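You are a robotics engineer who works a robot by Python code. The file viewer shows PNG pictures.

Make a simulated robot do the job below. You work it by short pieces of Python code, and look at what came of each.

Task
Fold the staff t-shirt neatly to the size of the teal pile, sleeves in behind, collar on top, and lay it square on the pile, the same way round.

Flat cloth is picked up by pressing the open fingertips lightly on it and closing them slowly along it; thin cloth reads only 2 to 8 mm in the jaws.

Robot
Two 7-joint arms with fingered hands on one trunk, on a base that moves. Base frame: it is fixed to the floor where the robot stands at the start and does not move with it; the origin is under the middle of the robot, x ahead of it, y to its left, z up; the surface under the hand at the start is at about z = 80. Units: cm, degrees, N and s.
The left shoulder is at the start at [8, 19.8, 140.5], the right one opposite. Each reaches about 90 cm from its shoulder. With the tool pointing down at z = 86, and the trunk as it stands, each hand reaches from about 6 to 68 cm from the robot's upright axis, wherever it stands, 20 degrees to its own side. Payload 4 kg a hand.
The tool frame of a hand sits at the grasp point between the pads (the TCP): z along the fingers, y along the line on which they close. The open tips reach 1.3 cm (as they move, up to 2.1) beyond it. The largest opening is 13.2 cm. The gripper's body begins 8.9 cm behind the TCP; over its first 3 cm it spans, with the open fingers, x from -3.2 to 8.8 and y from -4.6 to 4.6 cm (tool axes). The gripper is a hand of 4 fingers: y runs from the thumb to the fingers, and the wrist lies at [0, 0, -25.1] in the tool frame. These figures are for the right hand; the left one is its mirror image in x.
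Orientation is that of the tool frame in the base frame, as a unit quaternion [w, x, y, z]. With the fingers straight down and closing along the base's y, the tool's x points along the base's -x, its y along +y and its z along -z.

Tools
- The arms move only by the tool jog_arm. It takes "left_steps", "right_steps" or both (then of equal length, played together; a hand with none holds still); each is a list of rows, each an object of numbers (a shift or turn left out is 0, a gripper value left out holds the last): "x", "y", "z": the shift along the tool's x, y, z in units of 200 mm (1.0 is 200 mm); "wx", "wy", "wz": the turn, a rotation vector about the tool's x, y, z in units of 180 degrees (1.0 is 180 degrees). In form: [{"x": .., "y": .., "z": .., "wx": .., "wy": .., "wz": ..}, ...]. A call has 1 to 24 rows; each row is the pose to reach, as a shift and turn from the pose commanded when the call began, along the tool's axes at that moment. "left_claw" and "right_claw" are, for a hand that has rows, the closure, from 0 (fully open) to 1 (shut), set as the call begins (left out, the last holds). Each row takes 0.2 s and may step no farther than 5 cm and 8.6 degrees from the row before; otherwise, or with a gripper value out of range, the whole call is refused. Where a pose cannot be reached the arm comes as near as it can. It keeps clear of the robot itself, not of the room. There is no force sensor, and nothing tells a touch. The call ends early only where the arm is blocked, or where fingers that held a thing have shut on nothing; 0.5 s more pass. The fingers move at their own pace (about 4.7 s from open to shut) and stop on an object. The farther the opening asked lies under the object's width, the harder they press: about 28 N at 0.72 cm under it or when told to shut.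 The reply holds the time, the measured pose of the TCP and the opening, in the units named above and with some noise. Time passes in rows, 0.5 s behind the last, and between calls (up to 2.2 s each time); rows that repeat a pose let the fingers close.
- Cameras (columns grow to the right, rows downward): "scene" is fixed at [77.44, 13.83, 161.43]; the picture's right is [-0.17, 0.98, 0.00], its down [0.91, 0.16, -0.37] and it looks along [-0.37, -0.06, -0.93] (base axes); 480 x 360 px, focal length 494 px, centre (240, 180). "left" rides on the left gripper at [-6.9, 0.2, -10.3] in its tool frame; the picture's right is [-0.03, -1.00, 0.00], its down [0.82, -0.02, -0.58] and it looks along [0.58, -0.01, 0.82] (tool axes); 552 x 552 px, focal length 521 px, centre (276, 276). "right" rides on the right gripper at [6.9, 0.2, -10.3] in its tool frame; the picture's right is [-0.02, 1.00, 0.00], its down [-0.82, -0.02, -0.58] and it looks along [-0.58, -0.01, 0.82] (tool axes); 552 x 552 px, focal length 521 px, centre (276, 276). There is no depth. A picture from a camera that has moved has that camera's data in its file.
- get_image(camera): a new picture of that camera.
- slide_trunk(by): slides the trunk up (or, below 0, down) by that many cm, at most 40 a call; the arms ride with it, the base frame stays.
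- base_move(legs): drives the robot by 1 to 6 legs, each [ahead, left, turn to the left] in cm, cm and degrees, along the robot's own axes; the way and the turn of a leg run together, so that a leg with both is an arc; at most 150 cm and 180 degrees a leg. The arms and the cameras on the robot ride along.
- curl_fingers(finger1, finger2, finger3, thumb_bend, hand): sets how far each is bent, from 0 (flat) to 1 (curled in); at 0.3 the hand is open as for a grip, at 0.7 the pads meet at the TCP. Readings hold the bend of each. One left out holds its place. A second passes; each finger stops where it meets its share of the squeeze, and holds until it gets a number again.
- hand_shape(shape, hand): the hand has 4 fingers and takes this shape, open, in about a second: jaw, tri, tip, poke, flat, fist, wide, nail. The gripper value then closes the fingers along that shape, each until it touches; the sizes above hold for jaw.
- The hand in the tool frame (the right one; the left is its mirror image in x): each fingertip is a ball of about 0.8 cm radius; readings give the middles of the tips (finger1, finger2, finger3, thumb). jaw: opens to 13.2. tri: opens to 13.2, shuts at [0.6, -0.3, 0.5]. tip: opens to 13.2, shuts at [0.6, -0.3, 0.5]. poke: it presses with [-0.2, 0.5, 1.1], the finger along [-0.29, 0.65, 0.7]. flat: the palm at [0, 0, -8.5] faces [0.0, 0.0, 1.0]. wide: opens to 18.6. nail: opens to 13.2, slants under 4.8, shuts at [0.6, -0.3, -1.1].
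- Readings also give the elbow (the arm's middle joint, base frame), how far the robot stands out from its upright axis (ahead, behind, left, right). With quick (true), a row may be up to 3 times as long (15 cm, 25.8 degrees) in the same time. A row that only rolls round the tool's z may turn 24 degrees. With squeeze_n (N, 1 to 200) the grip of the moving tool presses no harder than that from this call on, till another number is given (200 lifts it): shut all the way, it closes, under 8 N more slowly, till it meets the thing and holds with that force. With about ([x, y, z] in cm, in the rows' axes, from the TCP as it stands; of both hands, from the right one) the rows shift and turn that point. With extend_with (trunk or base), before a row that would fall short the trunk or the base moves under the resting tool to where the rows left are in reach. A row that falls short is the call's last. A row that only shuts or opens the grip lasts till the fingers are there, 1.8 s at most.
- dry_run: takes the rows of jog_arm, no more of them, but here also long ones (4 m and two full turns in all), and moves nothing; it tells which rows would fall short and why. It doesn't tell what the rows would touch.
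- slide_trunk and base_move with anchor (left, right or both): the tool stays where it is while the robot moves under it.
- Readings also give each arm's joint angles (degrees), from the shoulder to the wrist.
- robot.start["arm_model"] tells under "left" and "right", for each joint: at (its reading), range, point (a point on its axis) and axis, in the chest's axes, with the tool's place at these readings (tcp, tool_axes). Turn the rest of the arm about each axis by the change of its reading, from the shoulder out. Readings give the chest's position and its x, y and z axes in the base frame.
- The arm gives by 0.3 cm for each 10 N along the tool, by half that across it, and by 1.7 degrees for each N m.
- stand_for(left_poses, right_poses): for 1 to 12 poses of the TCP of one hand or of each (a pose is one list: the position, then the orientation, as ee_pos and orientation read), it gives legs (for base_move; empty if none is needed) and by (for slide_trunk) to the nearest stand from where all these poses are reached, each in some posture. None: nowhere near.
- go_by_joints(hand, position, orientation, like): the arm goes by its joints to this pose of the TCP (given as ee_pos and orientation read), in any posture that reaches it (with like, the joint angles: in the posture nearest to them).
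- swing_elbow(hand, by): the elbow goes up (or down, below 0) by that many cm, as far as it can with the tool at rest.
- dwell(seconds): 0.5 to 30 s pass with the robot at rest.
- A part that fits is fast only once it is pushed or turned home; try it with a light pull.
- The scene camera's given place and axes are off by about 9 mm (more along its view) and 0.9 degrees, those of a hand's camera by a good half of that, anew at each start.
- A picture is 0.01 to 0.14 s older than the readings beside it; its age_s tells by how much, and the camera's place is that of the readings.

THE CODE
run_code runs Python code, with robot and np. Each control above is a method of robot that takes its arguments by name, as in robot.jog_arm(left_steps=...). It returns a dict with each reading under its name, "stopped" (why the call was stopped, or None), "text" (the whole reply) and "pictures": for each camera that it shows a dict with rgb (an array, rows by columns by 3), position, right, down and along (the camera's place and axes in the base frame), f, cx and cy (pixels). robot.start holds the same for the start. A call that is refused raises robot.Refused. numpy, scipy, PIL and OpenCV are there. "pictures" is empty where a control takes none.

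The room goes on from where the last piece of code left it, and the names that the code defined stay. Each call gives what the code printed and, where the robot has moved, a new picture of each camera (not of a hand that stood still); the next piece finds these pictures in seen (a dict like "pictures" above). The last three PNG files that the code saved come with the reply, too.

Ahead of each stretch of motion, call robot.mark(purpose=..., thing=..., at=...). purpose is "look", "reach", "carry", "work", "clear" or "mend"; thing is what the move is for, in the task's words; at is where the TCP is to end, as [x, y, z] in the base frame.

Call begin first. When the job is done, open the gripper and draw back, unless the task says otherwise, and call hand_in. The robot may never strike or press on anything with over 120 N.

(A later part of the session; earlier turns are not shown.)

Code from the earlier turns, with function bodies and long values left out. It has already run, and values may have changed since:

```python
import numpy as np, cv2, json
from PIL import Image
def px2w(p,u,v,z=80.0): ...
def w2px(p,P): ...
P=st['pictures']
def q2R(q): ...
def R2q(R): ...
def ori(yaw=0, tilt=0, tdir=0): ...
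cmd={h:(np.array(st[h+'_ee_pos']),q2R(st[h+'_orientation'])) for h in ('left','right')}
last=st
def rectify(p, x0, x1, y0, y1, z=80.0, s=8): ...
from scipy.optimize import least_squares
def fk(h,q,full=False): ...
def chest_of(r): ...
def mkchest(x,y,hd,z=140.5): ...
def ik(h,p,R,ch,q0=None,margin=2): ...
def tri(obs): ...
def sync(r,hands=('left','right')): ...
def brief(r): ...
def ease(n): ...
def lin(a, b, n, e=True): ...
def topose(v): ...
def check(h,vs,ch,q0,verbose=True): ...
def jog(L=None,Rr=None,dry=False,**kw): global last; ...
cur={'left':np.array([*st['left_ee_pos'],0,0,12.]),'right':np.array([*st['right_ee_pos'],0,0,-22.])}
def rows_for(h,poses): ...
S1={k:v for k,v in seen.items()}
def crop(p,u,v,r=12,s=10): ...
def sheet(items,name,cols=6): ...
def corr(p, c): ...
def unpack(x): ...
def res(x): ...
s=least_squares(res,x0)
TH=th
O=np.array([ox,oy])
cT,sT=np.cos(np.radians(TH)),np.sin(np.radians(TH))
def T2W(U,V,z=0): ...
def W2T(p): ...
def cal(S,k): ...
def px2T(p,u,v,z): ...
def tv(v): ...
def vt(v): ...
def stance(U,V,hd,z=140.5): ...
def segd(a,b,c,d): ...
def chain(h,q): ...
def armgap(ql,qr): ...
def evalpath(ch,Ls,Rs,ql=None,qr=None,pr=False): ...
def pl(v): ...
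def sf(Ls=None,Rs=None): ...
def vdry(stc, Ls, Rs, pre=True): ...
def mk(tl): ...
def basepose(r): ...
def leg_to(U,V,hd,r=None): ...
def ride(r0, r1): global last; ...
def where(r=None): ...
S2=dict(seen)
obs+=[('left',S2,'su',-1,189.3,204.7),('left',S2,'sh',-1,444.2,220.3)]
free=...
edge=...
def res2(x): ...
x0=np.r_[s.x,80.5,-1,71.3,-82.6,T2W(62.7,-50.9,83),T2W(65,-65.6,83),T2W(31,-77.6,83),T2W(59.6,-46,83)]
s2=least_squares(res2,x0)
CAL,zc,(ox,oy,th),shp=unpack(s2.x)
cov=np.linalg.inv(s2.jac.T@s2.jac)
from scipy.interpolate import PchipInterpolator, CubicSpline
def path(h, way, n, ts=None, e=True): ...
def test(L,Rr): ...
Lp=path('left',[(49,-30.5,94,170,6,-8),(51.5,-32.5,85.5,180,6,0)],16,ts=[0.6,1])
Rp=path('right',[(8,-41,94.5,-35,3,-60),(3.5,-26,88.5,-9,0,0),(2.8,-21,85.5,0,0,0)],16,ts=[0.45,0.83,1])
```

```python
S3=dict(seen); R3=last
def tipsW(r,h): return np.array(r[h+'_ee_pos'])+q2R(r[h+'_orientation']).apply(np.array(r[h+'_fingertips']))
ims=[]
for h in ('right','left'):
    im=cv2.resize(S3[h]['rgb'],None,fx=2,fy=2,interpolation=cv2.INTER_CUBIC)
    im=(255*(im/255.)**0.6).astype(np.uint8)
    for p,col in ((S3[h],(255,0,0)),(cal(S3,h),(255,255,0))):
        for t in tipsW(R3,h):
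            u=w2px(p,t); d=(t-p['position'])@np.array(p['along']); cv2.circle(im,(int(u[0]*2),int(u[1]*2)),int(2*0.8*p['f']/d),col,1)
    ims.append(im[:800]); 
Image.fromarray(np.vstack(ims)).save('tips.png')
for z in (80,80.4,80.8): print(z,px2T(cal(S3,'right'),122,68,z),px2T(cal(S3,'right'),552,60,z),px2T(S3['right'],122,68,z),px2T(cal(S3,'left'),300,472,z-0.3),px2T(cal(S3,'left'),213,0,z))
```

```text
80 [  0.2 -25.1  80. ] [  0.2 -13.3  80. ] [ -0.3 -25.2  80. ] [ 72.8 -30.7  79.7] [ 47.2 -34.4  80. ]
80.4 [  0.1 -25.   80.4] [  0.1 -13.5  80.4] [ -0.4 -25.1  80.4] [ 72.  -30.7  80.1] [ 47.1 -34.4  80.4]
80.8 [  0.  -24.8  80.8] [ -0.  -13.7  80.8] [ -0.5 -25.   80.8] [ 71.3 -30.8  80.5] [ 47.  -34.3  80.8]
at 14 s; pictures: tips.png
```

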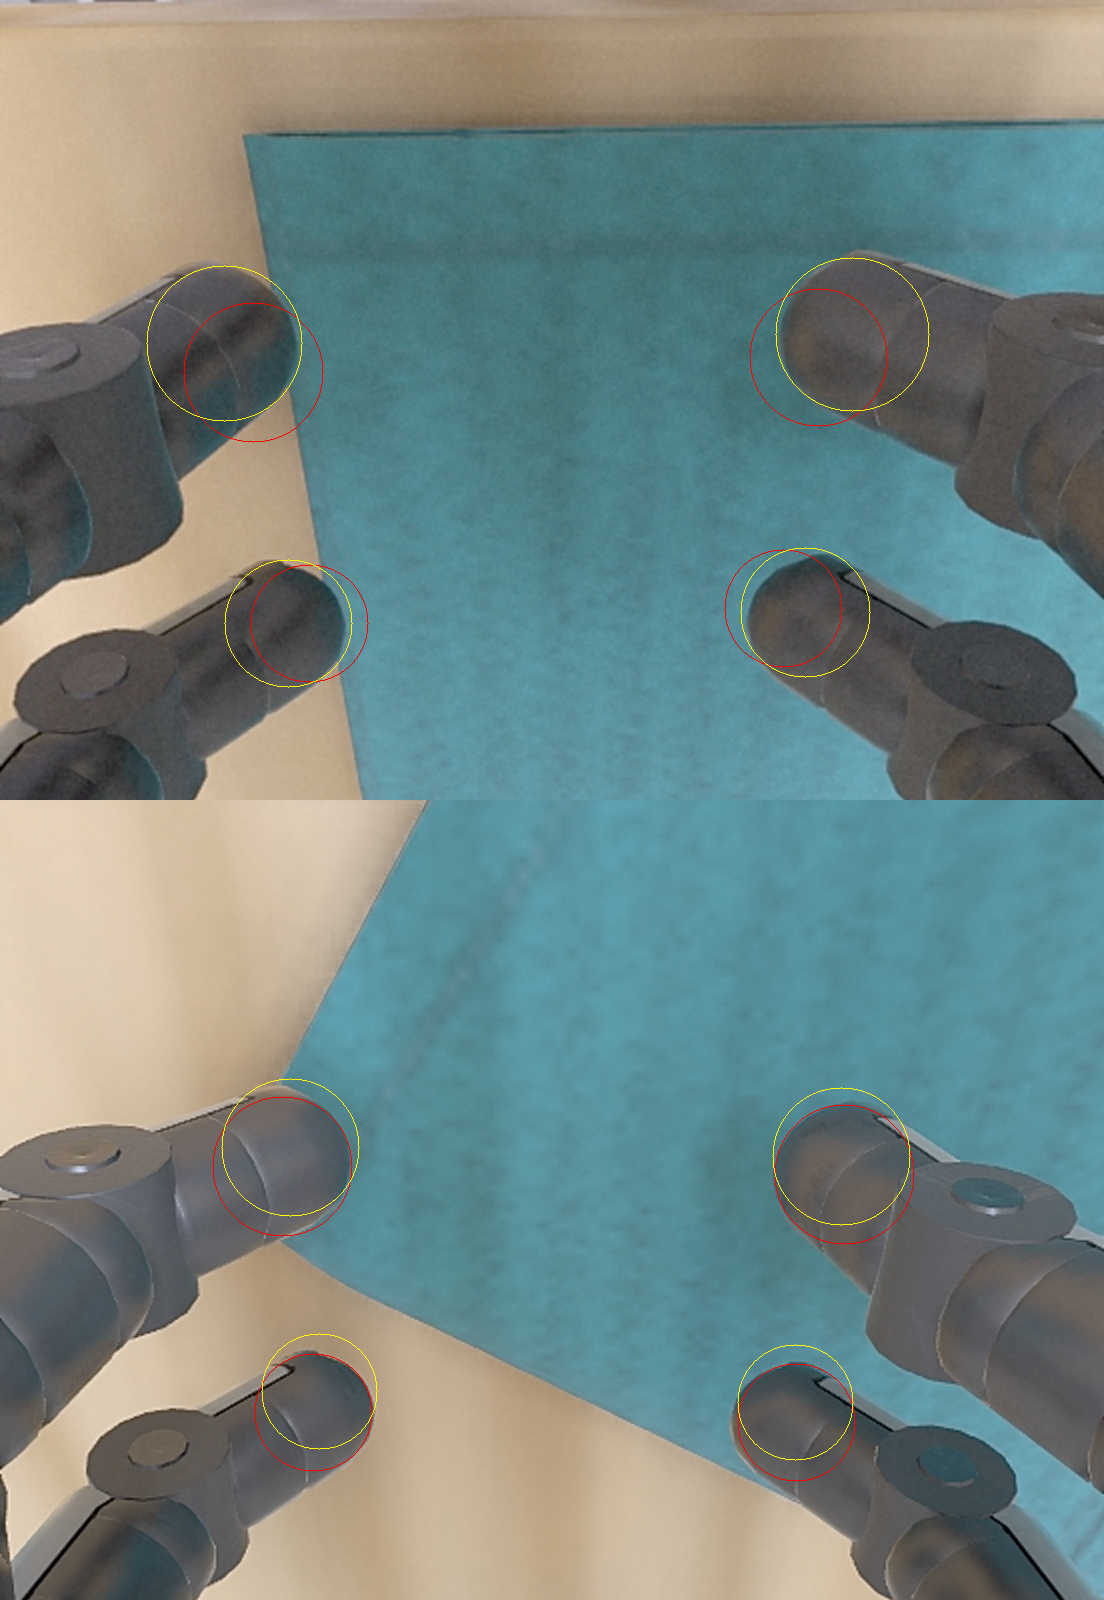

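```python
obs+=[('right',S3,'hem',-1,122,67.5)]
edge+=[('left',S3,300,472,'f'),('right',S3,276,1,'n')]
tipobs=[]
for h,px in (('right',[(221,340),(858,330),(284,623),(810,615)]),('left',[(281,357),(843,372),(316,610),(793,621)])):
    T_=tipsW(R3,h); uv=w2px(cal(S3,h),T_)
    for a in px:
        a=np.array(a)/2; i=np.argmin(np.linalg.norm(uv-a,axis=1)); tipobs.append((h,T_[i],a))
def res3(x):
    C=unpack(x)[0]; r=list(res2(x))
    for h,t,a in tipobs: r+=list((w2px(corr(S3[h],C[h]),t)-a)/3.5)
    return np.array(r)
s3=least_squares(res3,s2.x); CAL,zc,(ox,oy,th),shp=unpack(s3.x); cov=np.linalg.inv(s3.jac.T@s3.jac)
print(np.round(res3(s3.x),1)); print({k:v.round(2) for k,v in CAL.items()},'z',zc,np.sqrt(cov[18,18]),s3.x[33:37],'origin',W2T([ox,oy]),th-TH); print({k:v.round(1) for k,v in shp.items()})
for i,k in enumerate(free): print(k,W2T(s3.x[37+3*i:40+3*i]).round(1))
```

```text
[-0.2  0.3  0.5  0.9 -0.2  0.6 -0.1  0.  -0.6 -0.8  0.3  0.7  0.6  0.1
  0.   0.4  0.3 -0.1 -0.8 -0.   0.7 -0.3 -0.  -0.1  0.2  0.1 -0.6 -0.2
 -0.4  0.4 -0.9 -0.1  0.8 -0.5 -0.2  0.1 -0.2 -0.1  0.2 -0.2  0.6  0.2
 -0.1 -0.6 -0.  -0.4 -1.5 -0.7 -0.4 -0.4 -0.1  0.2  3.3  0.5 -0.1 -2.3
  0.2 -0.1 -0.2 -1.5 -0.5 -0.6  0.2 -0.   0.   0.  -0.1 -0.   0.4 -0.
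 -0.5 -0.  -0.1 -0.   0.2 -0.2  1.3  0.2 -1.8  0.3  0.3 -0.4  0.3 -0.3
 -0.1  0.1  0.3  0.2  0.8 -0.2 -0.4  0.1 -0.4 -0.5  0.5  0.   0.4 -0.2
  0.5  0.3  0.3 -0.2 -0.1  0.3  0.4 -0.2 -0.3 -0.4 -0.8  0.2 -0.6]
{'scene': array([-0.01, -0.17, -1.21, -0.38, -0.2 , -0.24]), 'right': array([-0.02,  0.07,  1.31,  0.17, -0.04, -0.73]), 'left': array([ 0.06, -0.03, -0.08, -0.47, -0.18, -0.2 ])} z 80.59676918382814 0.12186244701615083 [ 80.1961405   -1.27955168  71.51772547 -82.85691901] origin [ 0.03906591 -0.09613002] 0.06982893817153268
{'hem': array([ 0. , 24.8]), 'pit': array([41.4, 24.9]), 'sl': array([39.4, 29.5]), 'su': array([52.8, 37.9]), 'sh': array([64. , 21.1]), 'col': array([70.2,  7.5])}
pcolL [ 62.5 -51.   82.7]
pcolR [ 65.4 -65.7  82.3]
pnearR [ 30.9 -77.1  83.3]
pfarL [ 57.7 -45.4  83.8]
at 14 s; pictures: none, as the robot has not moved
```

```python
def tips(r=None):
    r=r or last
    for h in ('left','right'): print(h,'tips tool',r[h+'_fingertips'],'\n   table',[W2T(t).round(2).tolist() for t in tipsW(r,h)],'bend',r[h+'_bend'])
Lp=path('left',[(51.5,-32.5,82.2,180,5,0),(51.5,-32.5,81.5,180,4.5,0)],6,ts=[0.6,1])
Rp=path('right',[(2.8,-21.1,82.2,0,0,0),(2.8,-21.1,81.5,0,0,0)],6,ts=[0.6,1])
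if test(Lp,Rp):
    r=jog(Lp,Rp); where(); tips()
```

```text
left max step 1.13 0.3; right max step 1.13 0.0; ik 0.0 0.0 gap 25.2
every row is in reach
t 15.9 stand [-11.8  -0.2] -41.6 z 129.4 stopped None
left [ 51.51 -32.55  81.73] cmd [ 51.5 -32.5  81.5 180.    4.5  -0. ] oerr 0.3 w 4.77 q [-3.1, 53.2, 3.0, 29.0, 146.8, 98.5, 104.8]
right [  2.79 -21.01  81.67] cmd [  2.8  -21.1   81.5    0.     0.   -12.34] oerr 0.5 w 4.74 q [-39.1, -52.7, 56.0, 101.2, 132.3, 131.5, 39.5]
left tips tool [[-1.83, 3.1, 0.43], [1.81, 3.19, 0.51], [1.82, -3.29, 0.51], [-1.85, -3.22, 0.46]] 
   table [[49.71, -35.64, 81.17], [53.35, -35.74, 81.36], [53.37, -29.26, 81.35], [49.71, -29.32, 81.13]] bend [0.56, 0.55, 0.55, 0.56]
right tips tool [[1.83, 3.21, 0.45], [-1.77, 3.17, 0.59], [-1.79, -3.19, 0.63], [1.86, -3.25, 0.46]] 
   table [[0.96, -17.8, 81.24], [4.56, -17.84, 81.11], [4.59, -24.2, 81.02], [0.94, -24.26, 81.18]] bend [0.55, 0.55, 0.55, 0.56]
at 16 s; pictures: scene, right, left
```

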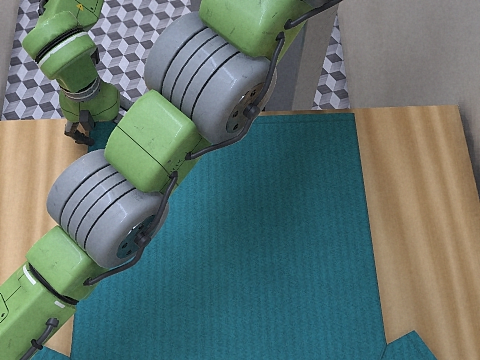

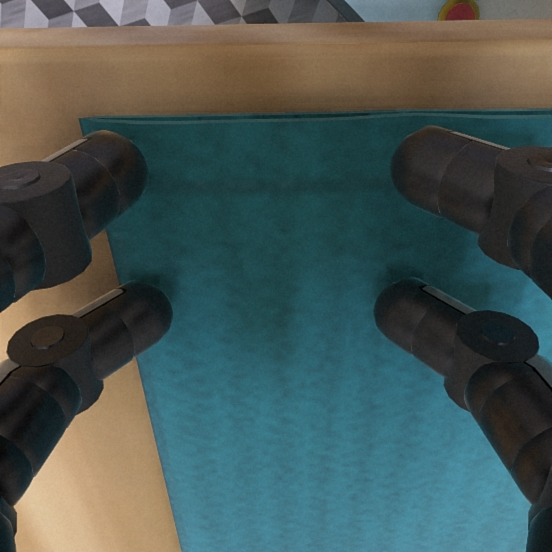

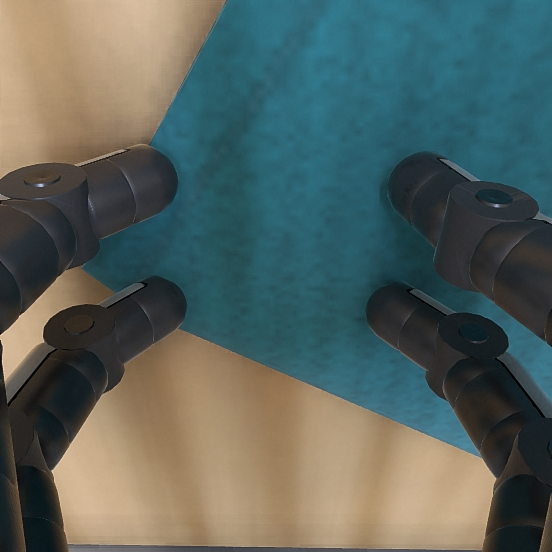

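```python
robot.mark(purpose='work',thing='pinch and fold in the right side of the staff t-shirt',at=T2W(2.8,-9.7,83.5).round(1).tolist())
Lp=path('left',[(51.5,-30.3,81.45,180,4.5,0)],8,e=False); Lp+=[Lp[-1]]*2
Rp=path('right',[(2.8,-18.9,81.45,0,0,0)],8,e=False); Rp+=[Rp[-1]]*2
r=jog(Lp,Rp,left_claw=1.0,right_claw=1.0); where(); tips()
```

```text
t 18.4 stand [-11.8  -0.1] -41.6 z 129.39 stopped None
left [ 51.52 -30.34  81.78] cmd [ 51.5  -30.3   81.45 180.     4.5   -0.  ] oerr 0.2 w 0.0 q [-1.6, 44.6, 9.6, 35.9, 144.0, 104.9, 100.0]
right [  2.89 -18.81  81.72] cmd [  2.8  -18.9   81.45   0.     0.   -12.34] oerr 0.5 w 0.0 q [-44.9, -51.8, 54.9, 102.0, 131.9, 132.0, 45.0]
left tips tool [[-1.82, 1.17, 0.49], [1.78, 0.78, 0.67], [1.81, -0.8, 0.53], [-1.78, -0.43, 0.61]] 
   table [[49.74, -31.51, 81.16], [53.35, -31.13, 81.25], [53.37, -29.55, 81.39], [49.8, -29.91, 81.04]] bend [0.68, 0.7, 0.7, 0.7]
right tips tool [[1.86, 1.12, 0.5], [-1.8, 0.92, 0.6], [-1.78, -0.69, 0.61], [1.88, -0.59, 0.63]] 
   table [[1.04, -17.69, 81.21], [4.7, -17.89, 81.14], [4.68, -19.5, 81.12], [1.02, -19.4, 81.07]] bend [0.68, 0.69, 0.7, 0.7]
at 19 s; pictures: scene, right, left
```

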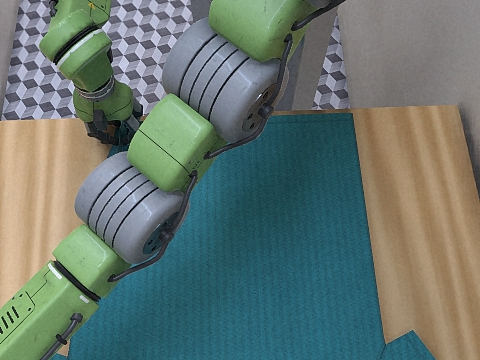

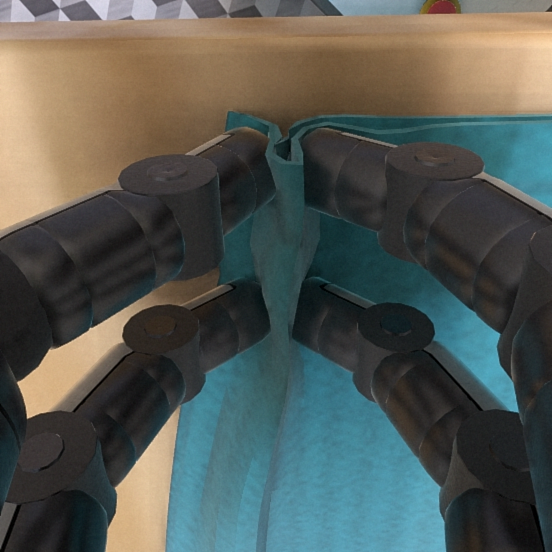

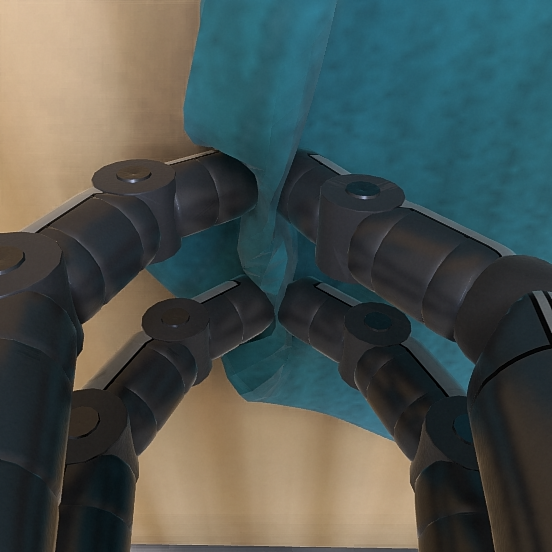

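```python
def arc(U,Vp,r,hgt,ph,z0=81.7,sg=-1,sag=0.07):
    a=np.radians(ph); k=1-sag*abs(np.sin(2*a))
    return (U,Vp+sg*r*k*np.cos(a),z0+hgt*k*np.sin(a))
phs=[15,30,45,60,75,90,100]
Lp=path('left',[(*arc(51.5,-13.5,16.8,15.8,p),180,4.5*(1-p/100),0) for p in phs],14,ts=np.array(phs)/100)
Rp=path('right',[(*arc(2.8,-13.5,5.3,4.8,p),0,0,0) for p in phs],14,ts=np.array(phs)/100)
if test(Lp,Rp):
    r=jog(Lp,Rp); where()
```

```text
left max step 2.39 0.4; right max step 0.74 0.0; ik 0.0 0.0 gap 21.9
every row is in reach
t 24.9 stand [-11.7  -0.1] -41.6 z 129.39 stopped None
left [ 51.51 -10.55  96.86] cmd [ 51.5  -10.65  96.89 180.     0.   141.1 ] oerr 0.3 w 0.0 q [17.2, 7.9, 66.8, 41.6, 111.8, 157.3, 45.9]
right [  2.87 -12.57  86.36] cmd [  2.8  -12.6   86.31   0.     0.   -12.34] oerr 0.2 w 0.0 q [-60.7, -52.9, 63.8, 101.0, 121.5, 146.1, 50.6]
at 25 s; pictures: scene, right, left
```

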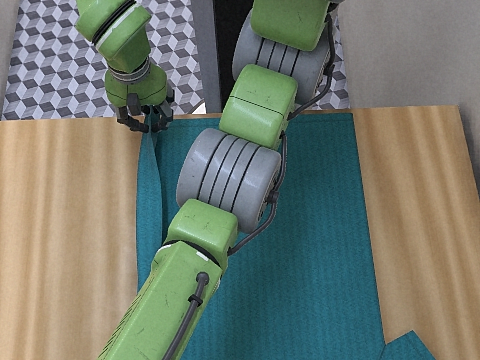

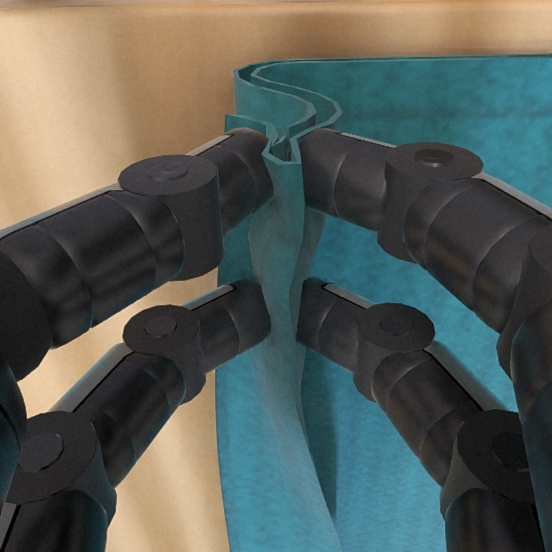

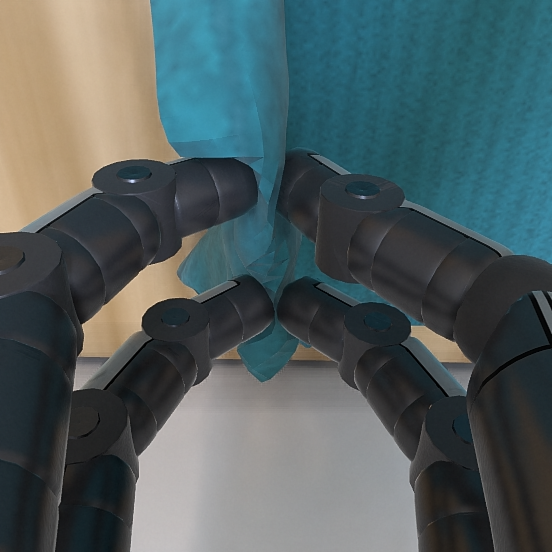

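```python
def topT(p,z=80.6,U0=-6,U1=76,V0=-86,V1=48,s=9,grid=True,gam=0.8):
    Us=U1-(np.arange(int((U1-U0)*s))+.5)/s; Vs=V1-(np.arange(int((V1-V0)*s))+.5)/s
    Vv,Uu=np.meshgrid(Vs,Us); W=np.stack([O[0]+cT*Uu-sT*Vv,O[1]+sT*Uu+cT*Vv,np.full_like(Uu,z)],-1)
    uv=w2px(p,W).astype(np.float32); uv[(W-np.array(p['position']))@np.array(p['along'])<=0]=-10
    im=cv2.remap(np.ascontiguousarray(p['rgb']),uv[...,0]-0.5,uv[...,1]-0.5,cv2.INTER_CUBIC)
    im=(255*(im/255.)**gam).astype(np.uint8)
    if grid:
        for U in range(int(np.ceil(U0/5))*5,int(U1)+1,5):
            for V in range(int(np.ceil(V0/5))*5,int(V1)+1,5):
                cv2.drawMarker(im,(int((V1-V)*s),int((U1-U)*s)),(255,255,0),cv2.MARKER_CROSS,5,1)
            cv2.putText(im,str(U),(0,int((U1-U)*s)+4),0,0.45,(255,0,0),1)
        for V in range(int(np.ceil(V0/5))*5,int(V1)+1,5): cv2.putText(im,str(V),(int((V1-V)*s)-10,12),0,0.45,(255,0,0),1)
    return im
def big(k,name=None,S=None,sc=2):
    S=S or seen; im=(255*(S[k]['rgb']/255.)**0.75).astype(np.uint8); im=Image.fromarray(im).rotate(180)
    im.resize((int(im.width*sc),int(im.height*sc)),Image.BICUBIC).save((name or k+'_big')+'.png')
Image.fromarray(topT(cal(seen,'scene'),U0=-6,U1=48,V0=-35,V1=40,s=16)).save('top.png')
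print(px2T(cal(seen,'right'),234,72,81.5),px2T(cal(seen,'right'),217,420,82),px2T(cal(seen,'right'),500,56,80.6))
```

```text
[  0.2 -13.6  81.5] [ 13.4 -15.1  82. ] [ 0.1 -6.4 80.6]
at 25 s; pictures: top.png
```

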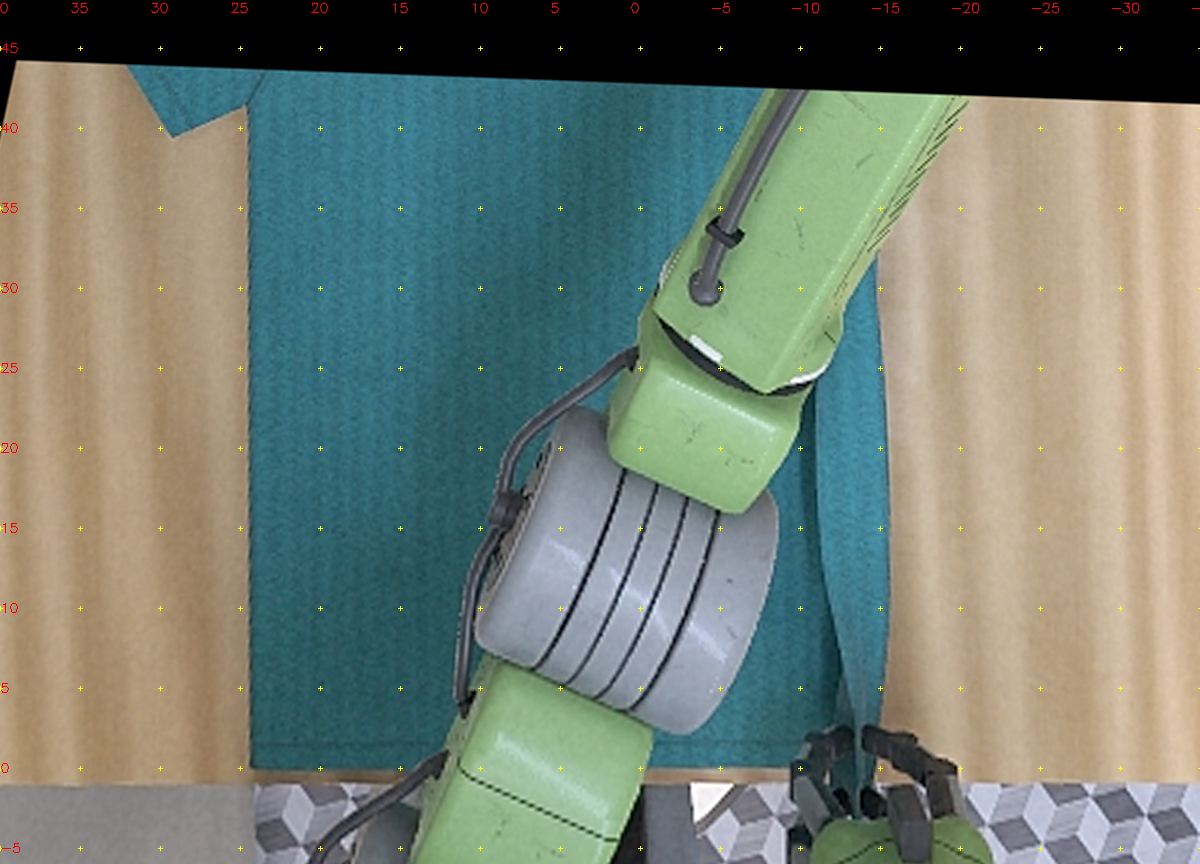

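```python
Lp=path('left',[(51.5,-6,94.2,180,6,-90),(51.5,-1.2,89.5,180,16,-90),(51.5,2.4,84,180,25,-90)],11,ts=[0.3,0.62,1])
Rp=path('right',[(2.8,-11.3,85.7,0,2,-90),(2.8,-10.1,84.7,0,5,-90),(2.8,-9.2,83.6,0,8,-90)],11,ts=[0.3,0.62,1])
if test(Lp,Rp):
    r=jog(Lp,Rp); where()
```

```text
left max step 2.47 3.8; right max step 0.56 1.1; ik 0.0 0.0 gap 16.2
every row is in reach
t 29.2 stand [-11.7  -0. ] -41.6 z 129.38 stopped None
left [51.54  2.36 84.04] cmd [ 51.5   2.4  84.  180.   25.  -90. ] oerr 0.2 w 0.0 q [46.2, -1.0, 44.1, 61.4, 157.3, 132.3, 43.4]
right [ 2.9  -9.19 83.61] cmd [  2.8  -9.2  83.6   0.    8.  -90. ] oerr 0.4 w 0.0 q [-74.9, -45.6, 61.3, 92.4, 113.3, 147.5, 61.2]
at 29 s; pictures: scene, right, left
```

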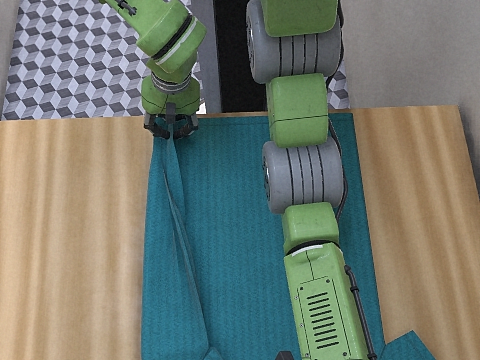

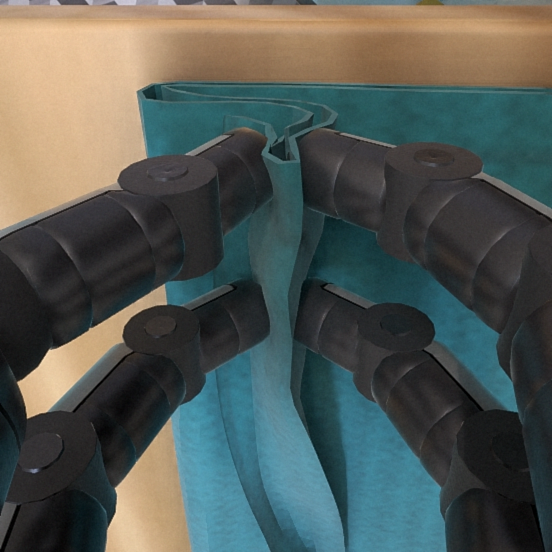

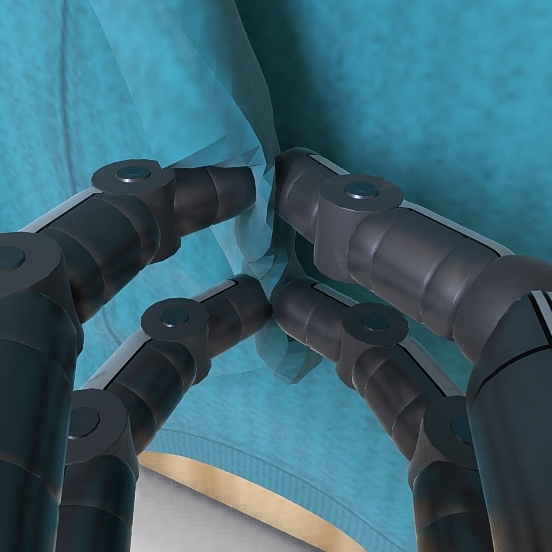

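```python
Image.fromarray(topT(cal(seen,'scene'),z=81,U0=-6,U1=48,V0=-35,V1=40,s=16)).save('top.png')
print(px2T(cal(seen,'right'),138,92,81.2),px2T(cal(seen,'right'),190,550,81.2))
big('left'); big('right')
```

```text
[  0.1 -12.7  81.2] [ 20.8 -13.8  81.2]
at 29 s; pictures: top.png, left_big.png, right_big.png
```

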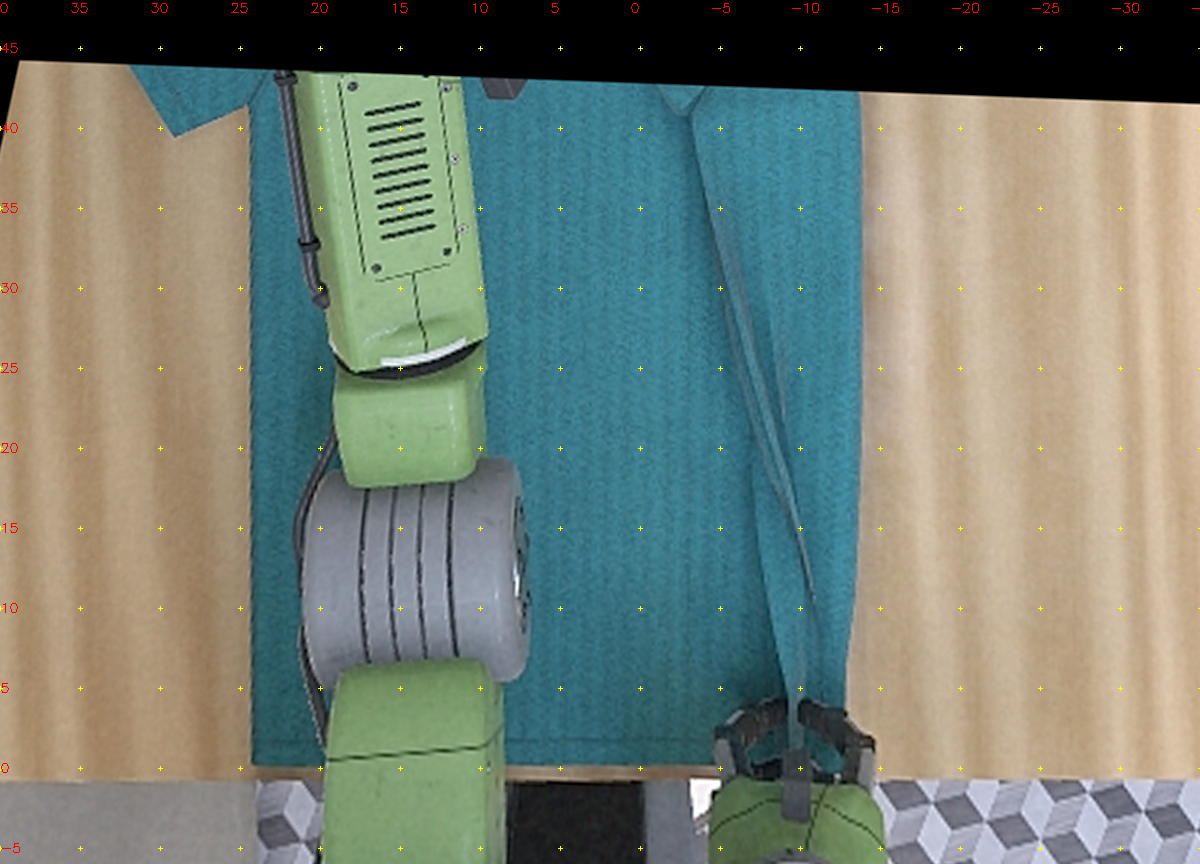

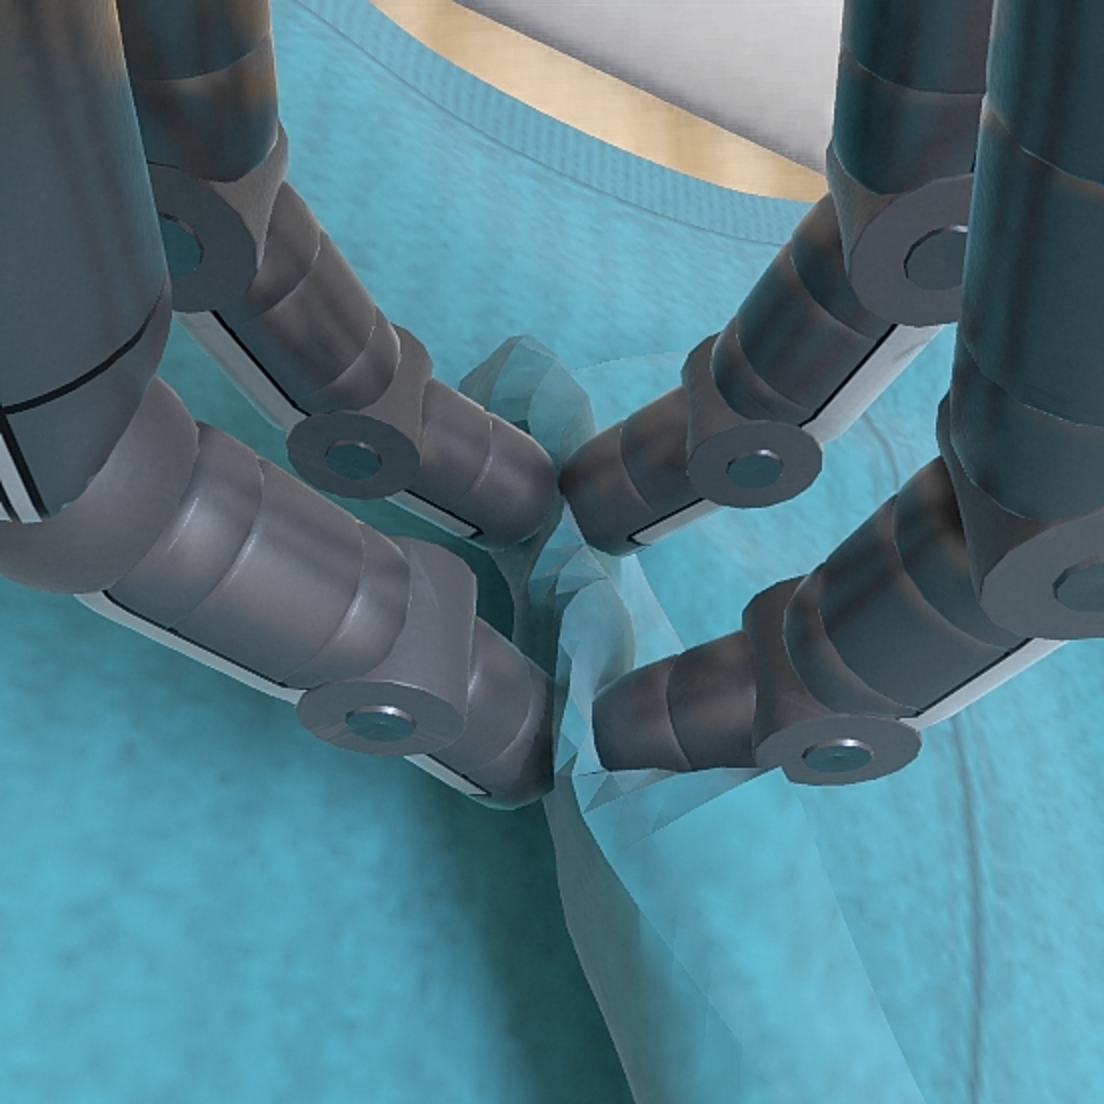

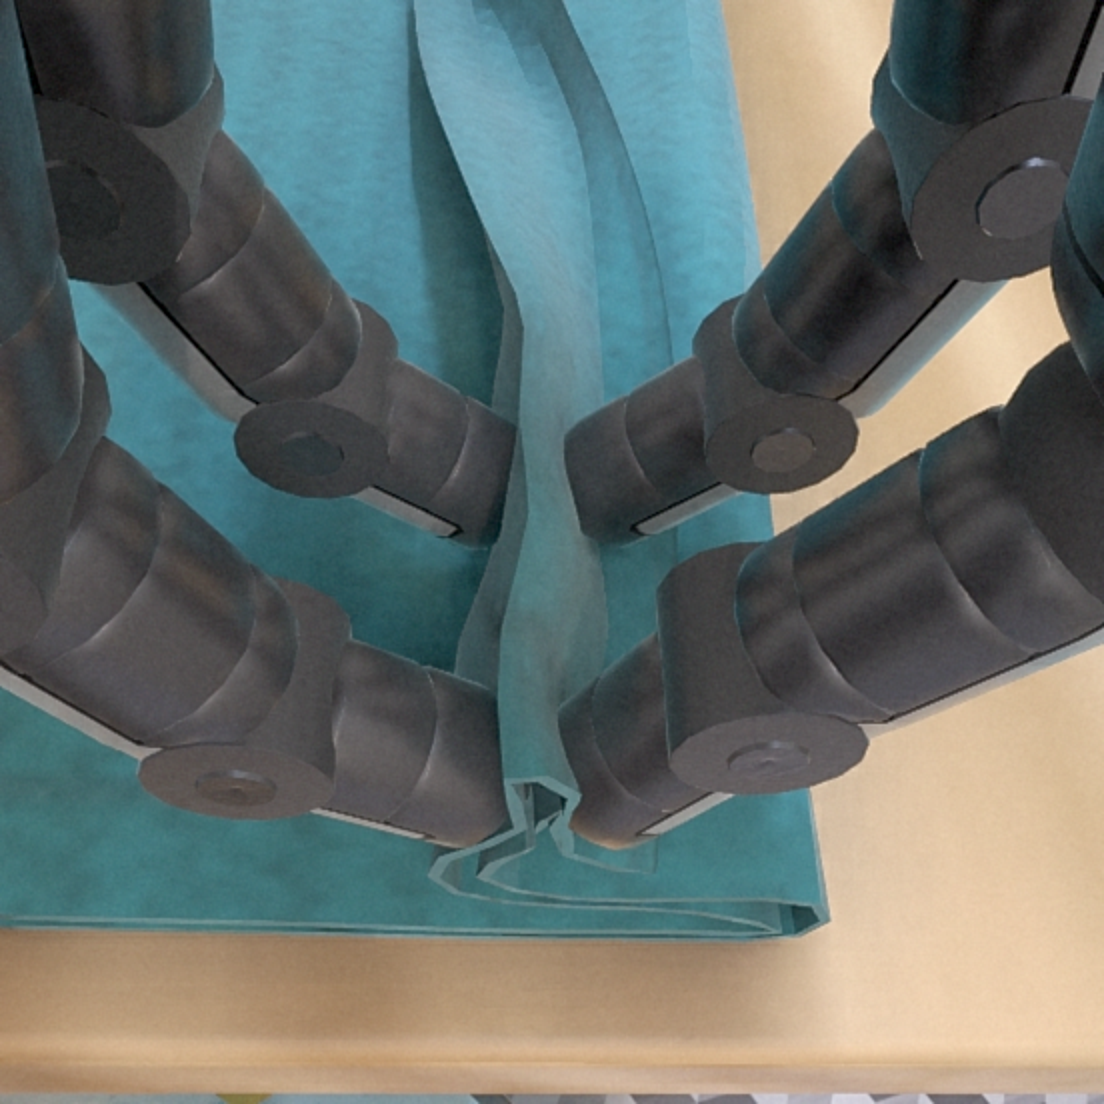

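```python
robot.mark(purpose='clear',thing='let go of the right side of the staff t-shirt, stroking its edge flat',at=T2W(2.8,0.5,83.3).round(1).tolist())
Lp=path('left',[(51.5,6.5,83.7,180,14,-90),(51.5,12.5,83.4,180,5,-90)],12,ts=[0.45,1],e=False)
Rp=path('right',[(2.8,-5.3,83.3,0,3,90),(2.8,0.3,83.4,0,13,90)],12,ts=[0.45,1],e=False)
test(Lp,Rp)
```

```text
left max step 0.98 2.3; right max step 0.91 2.2; ik 0.0 0.0 gap 16.0
every row is in reach
at 30 s; pictures: scene
```

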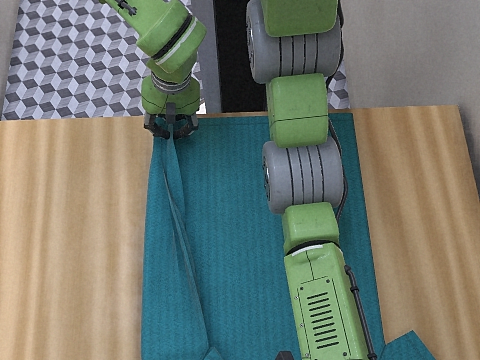

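```python
Lp=path('left',[(51.5,2.9,83.9,180,23,-90),(51.5,6.5,83.6,180,13,-90),(51.5,12.5,83.3,180,4,-90)],14,ts=[3/14,0.55,1],e=False)
Rp=path('right',[(2.8,-8.8,83.5,0,6,-90),(2.8,-5.3,83.3,0,3,90),(2.8,0.3,83.4,0,13,90)],14,ts=[3/14,0.55,1],e=False)
r=jog(Lp,Rp,left_claw=0.72,right_claw=0.72); where()
Image.fromarray(topT(cal(seen,'scene'),z=81,U0=-6,U1=48,V0=-35,V1=40,s=16)).save('top.png'); big('left'); big('right')
```

```text
t 33.0 stand [-11.7  -0. ] -41.6 z 129.38 stopped None
left [51.55 12.5  83.29] cmd [ 51.5  12.5  83.3 180.    4.  -90. ] oerr 0.2 w 3.72 q [47.9, -2.4, 49.7, 58.1, 134.6, 134.0, 35.2]
right [ 2.87  0.35 83.47] cmd [ 2.8  0.3 83.4  0.  13.  90. ] oerr 0.1 w 3.72 q [-75.9, -34.3, 43.5, 103.5, 142.1, 132.9, 79.0]
at 33 s; pictures: scene, right, left, top.png, left_big.png, right_big.png
```

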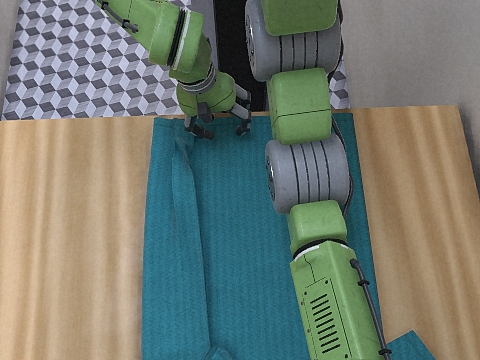

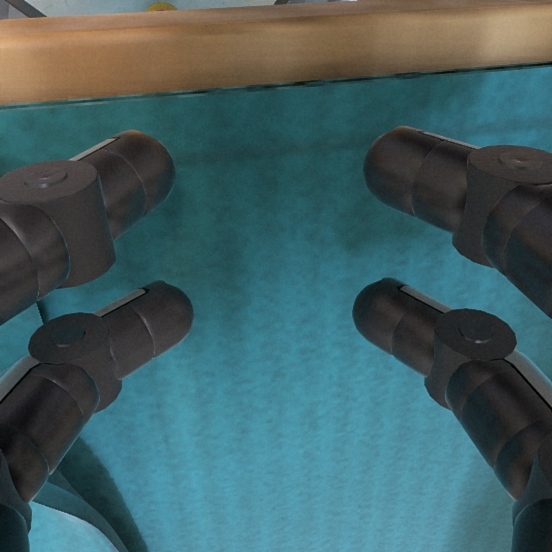

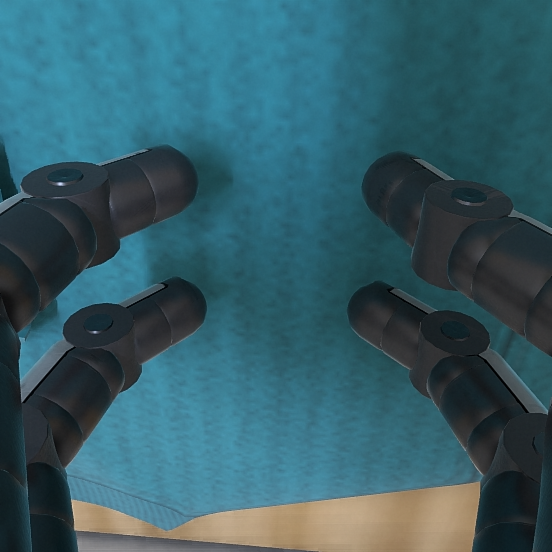

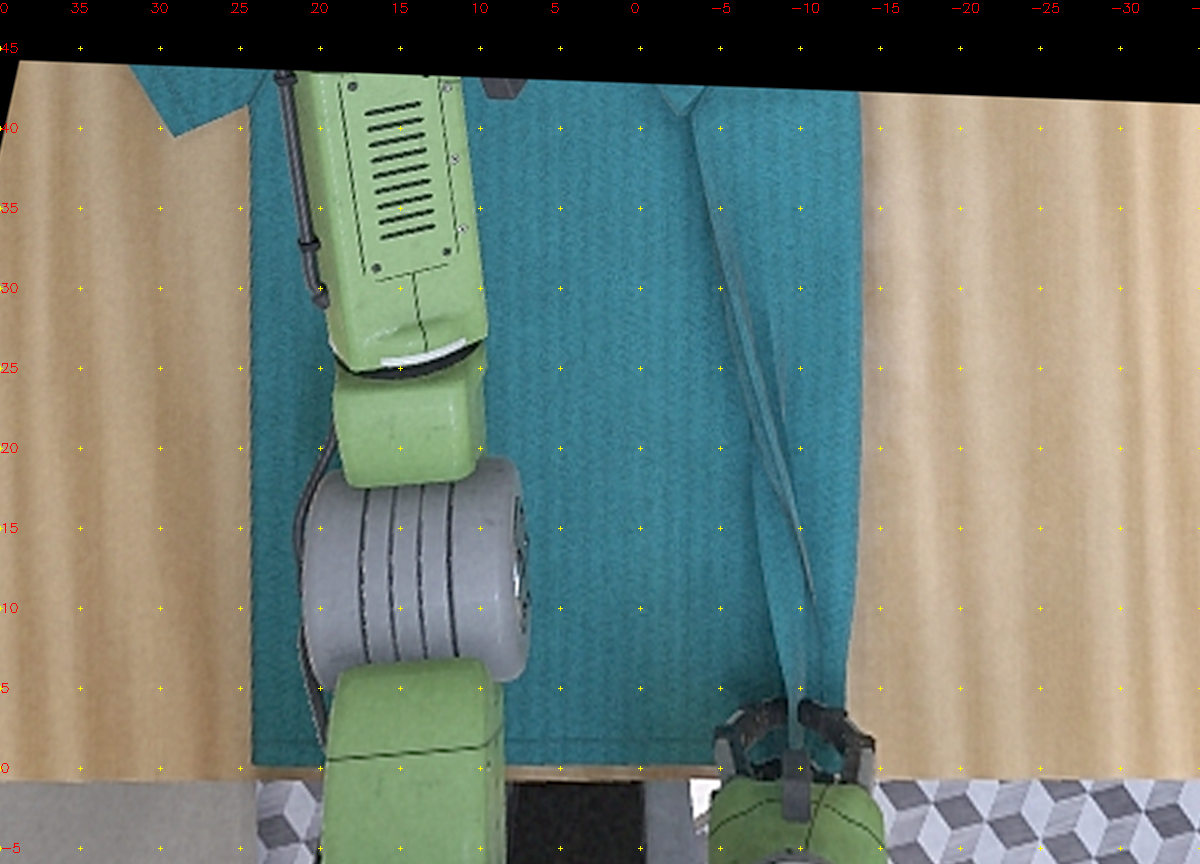

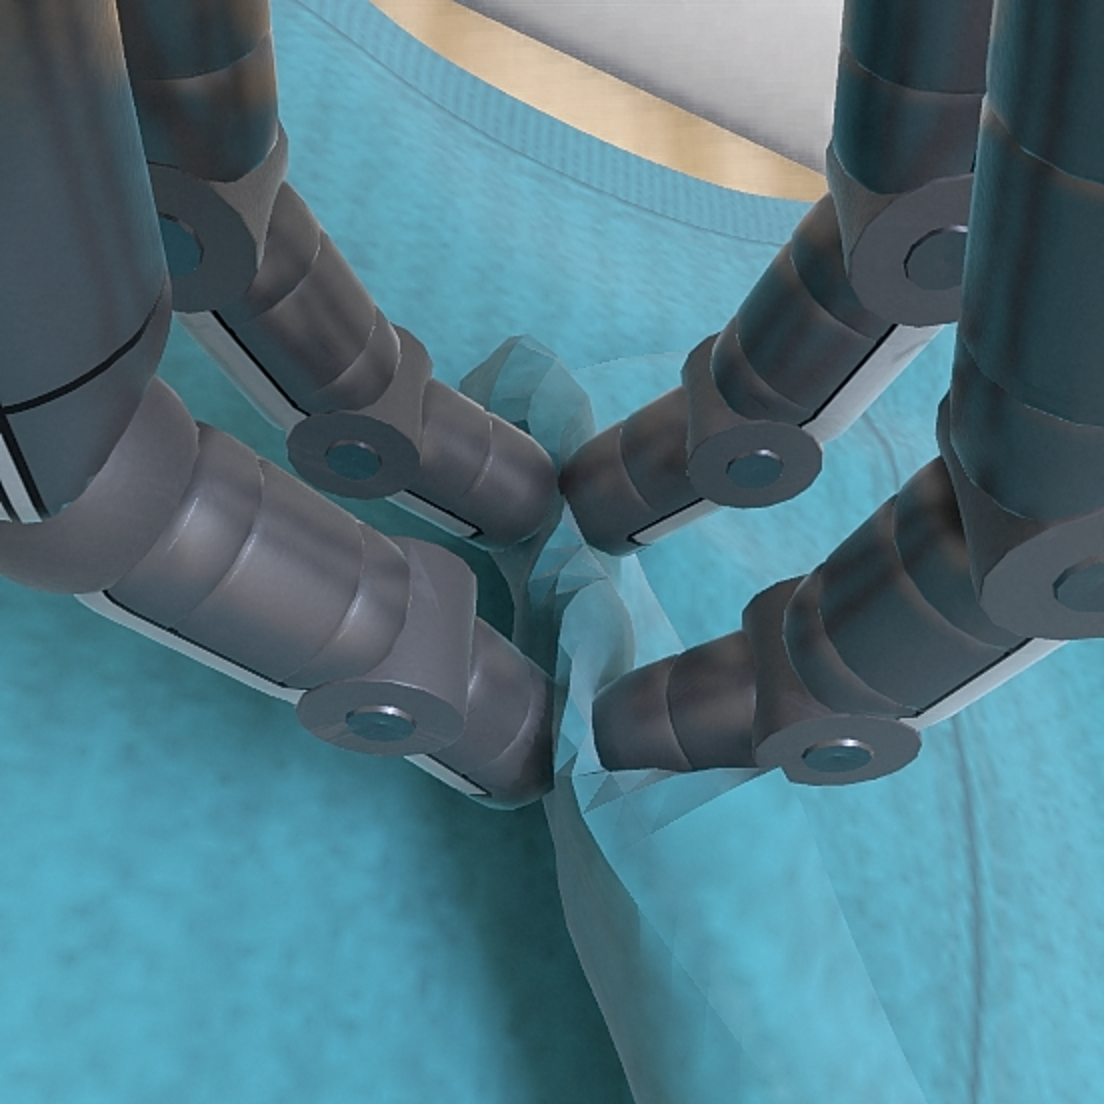

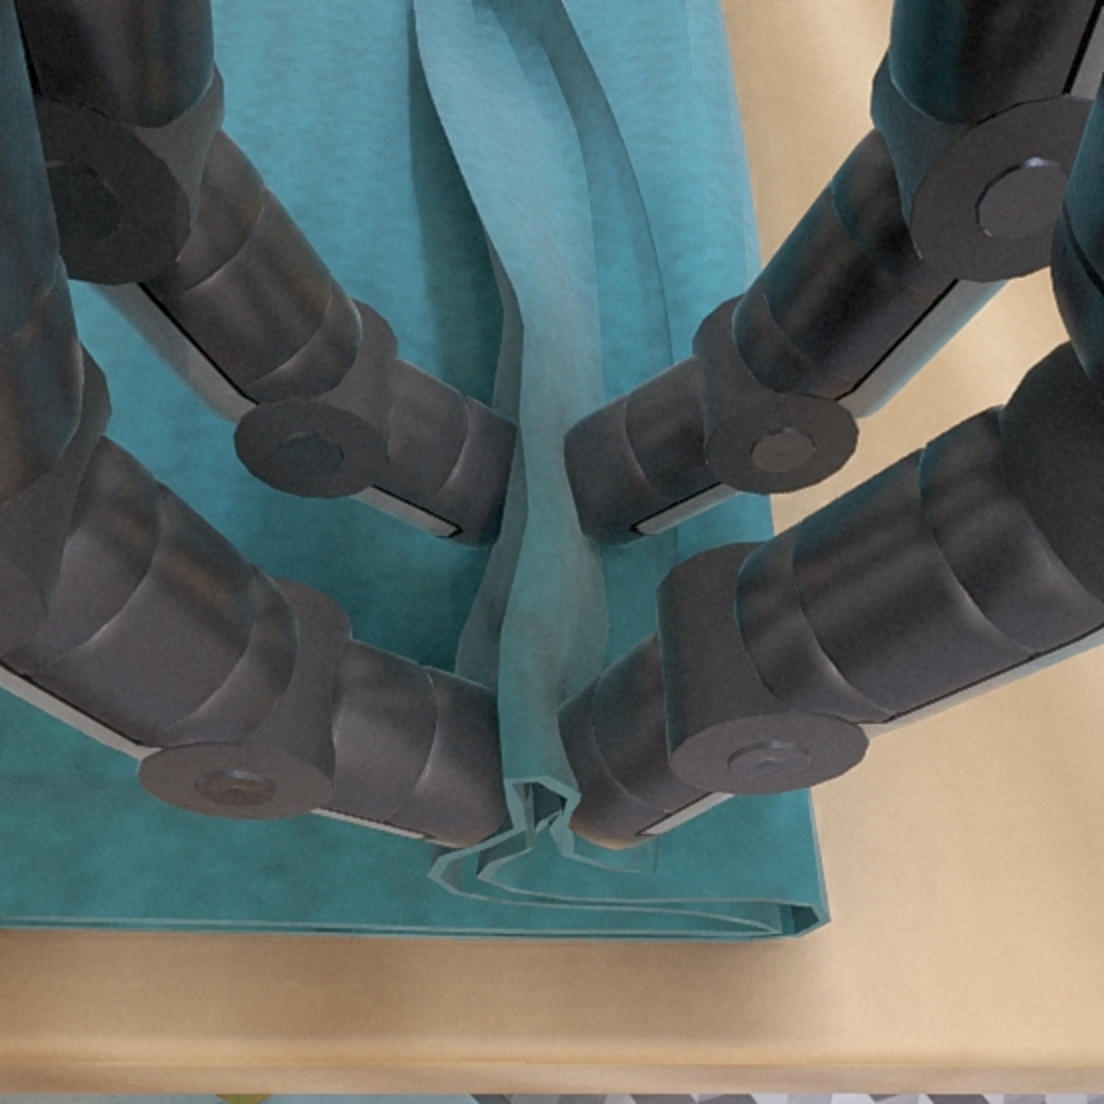

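```python
Image.fromarray(topT(cal(seen,'scene'),z=81,U0=-6,U1=46,V0=-25,V1=30,s=22)).save('top.png')
```

```text
at 33 s; pictures: top.png
```

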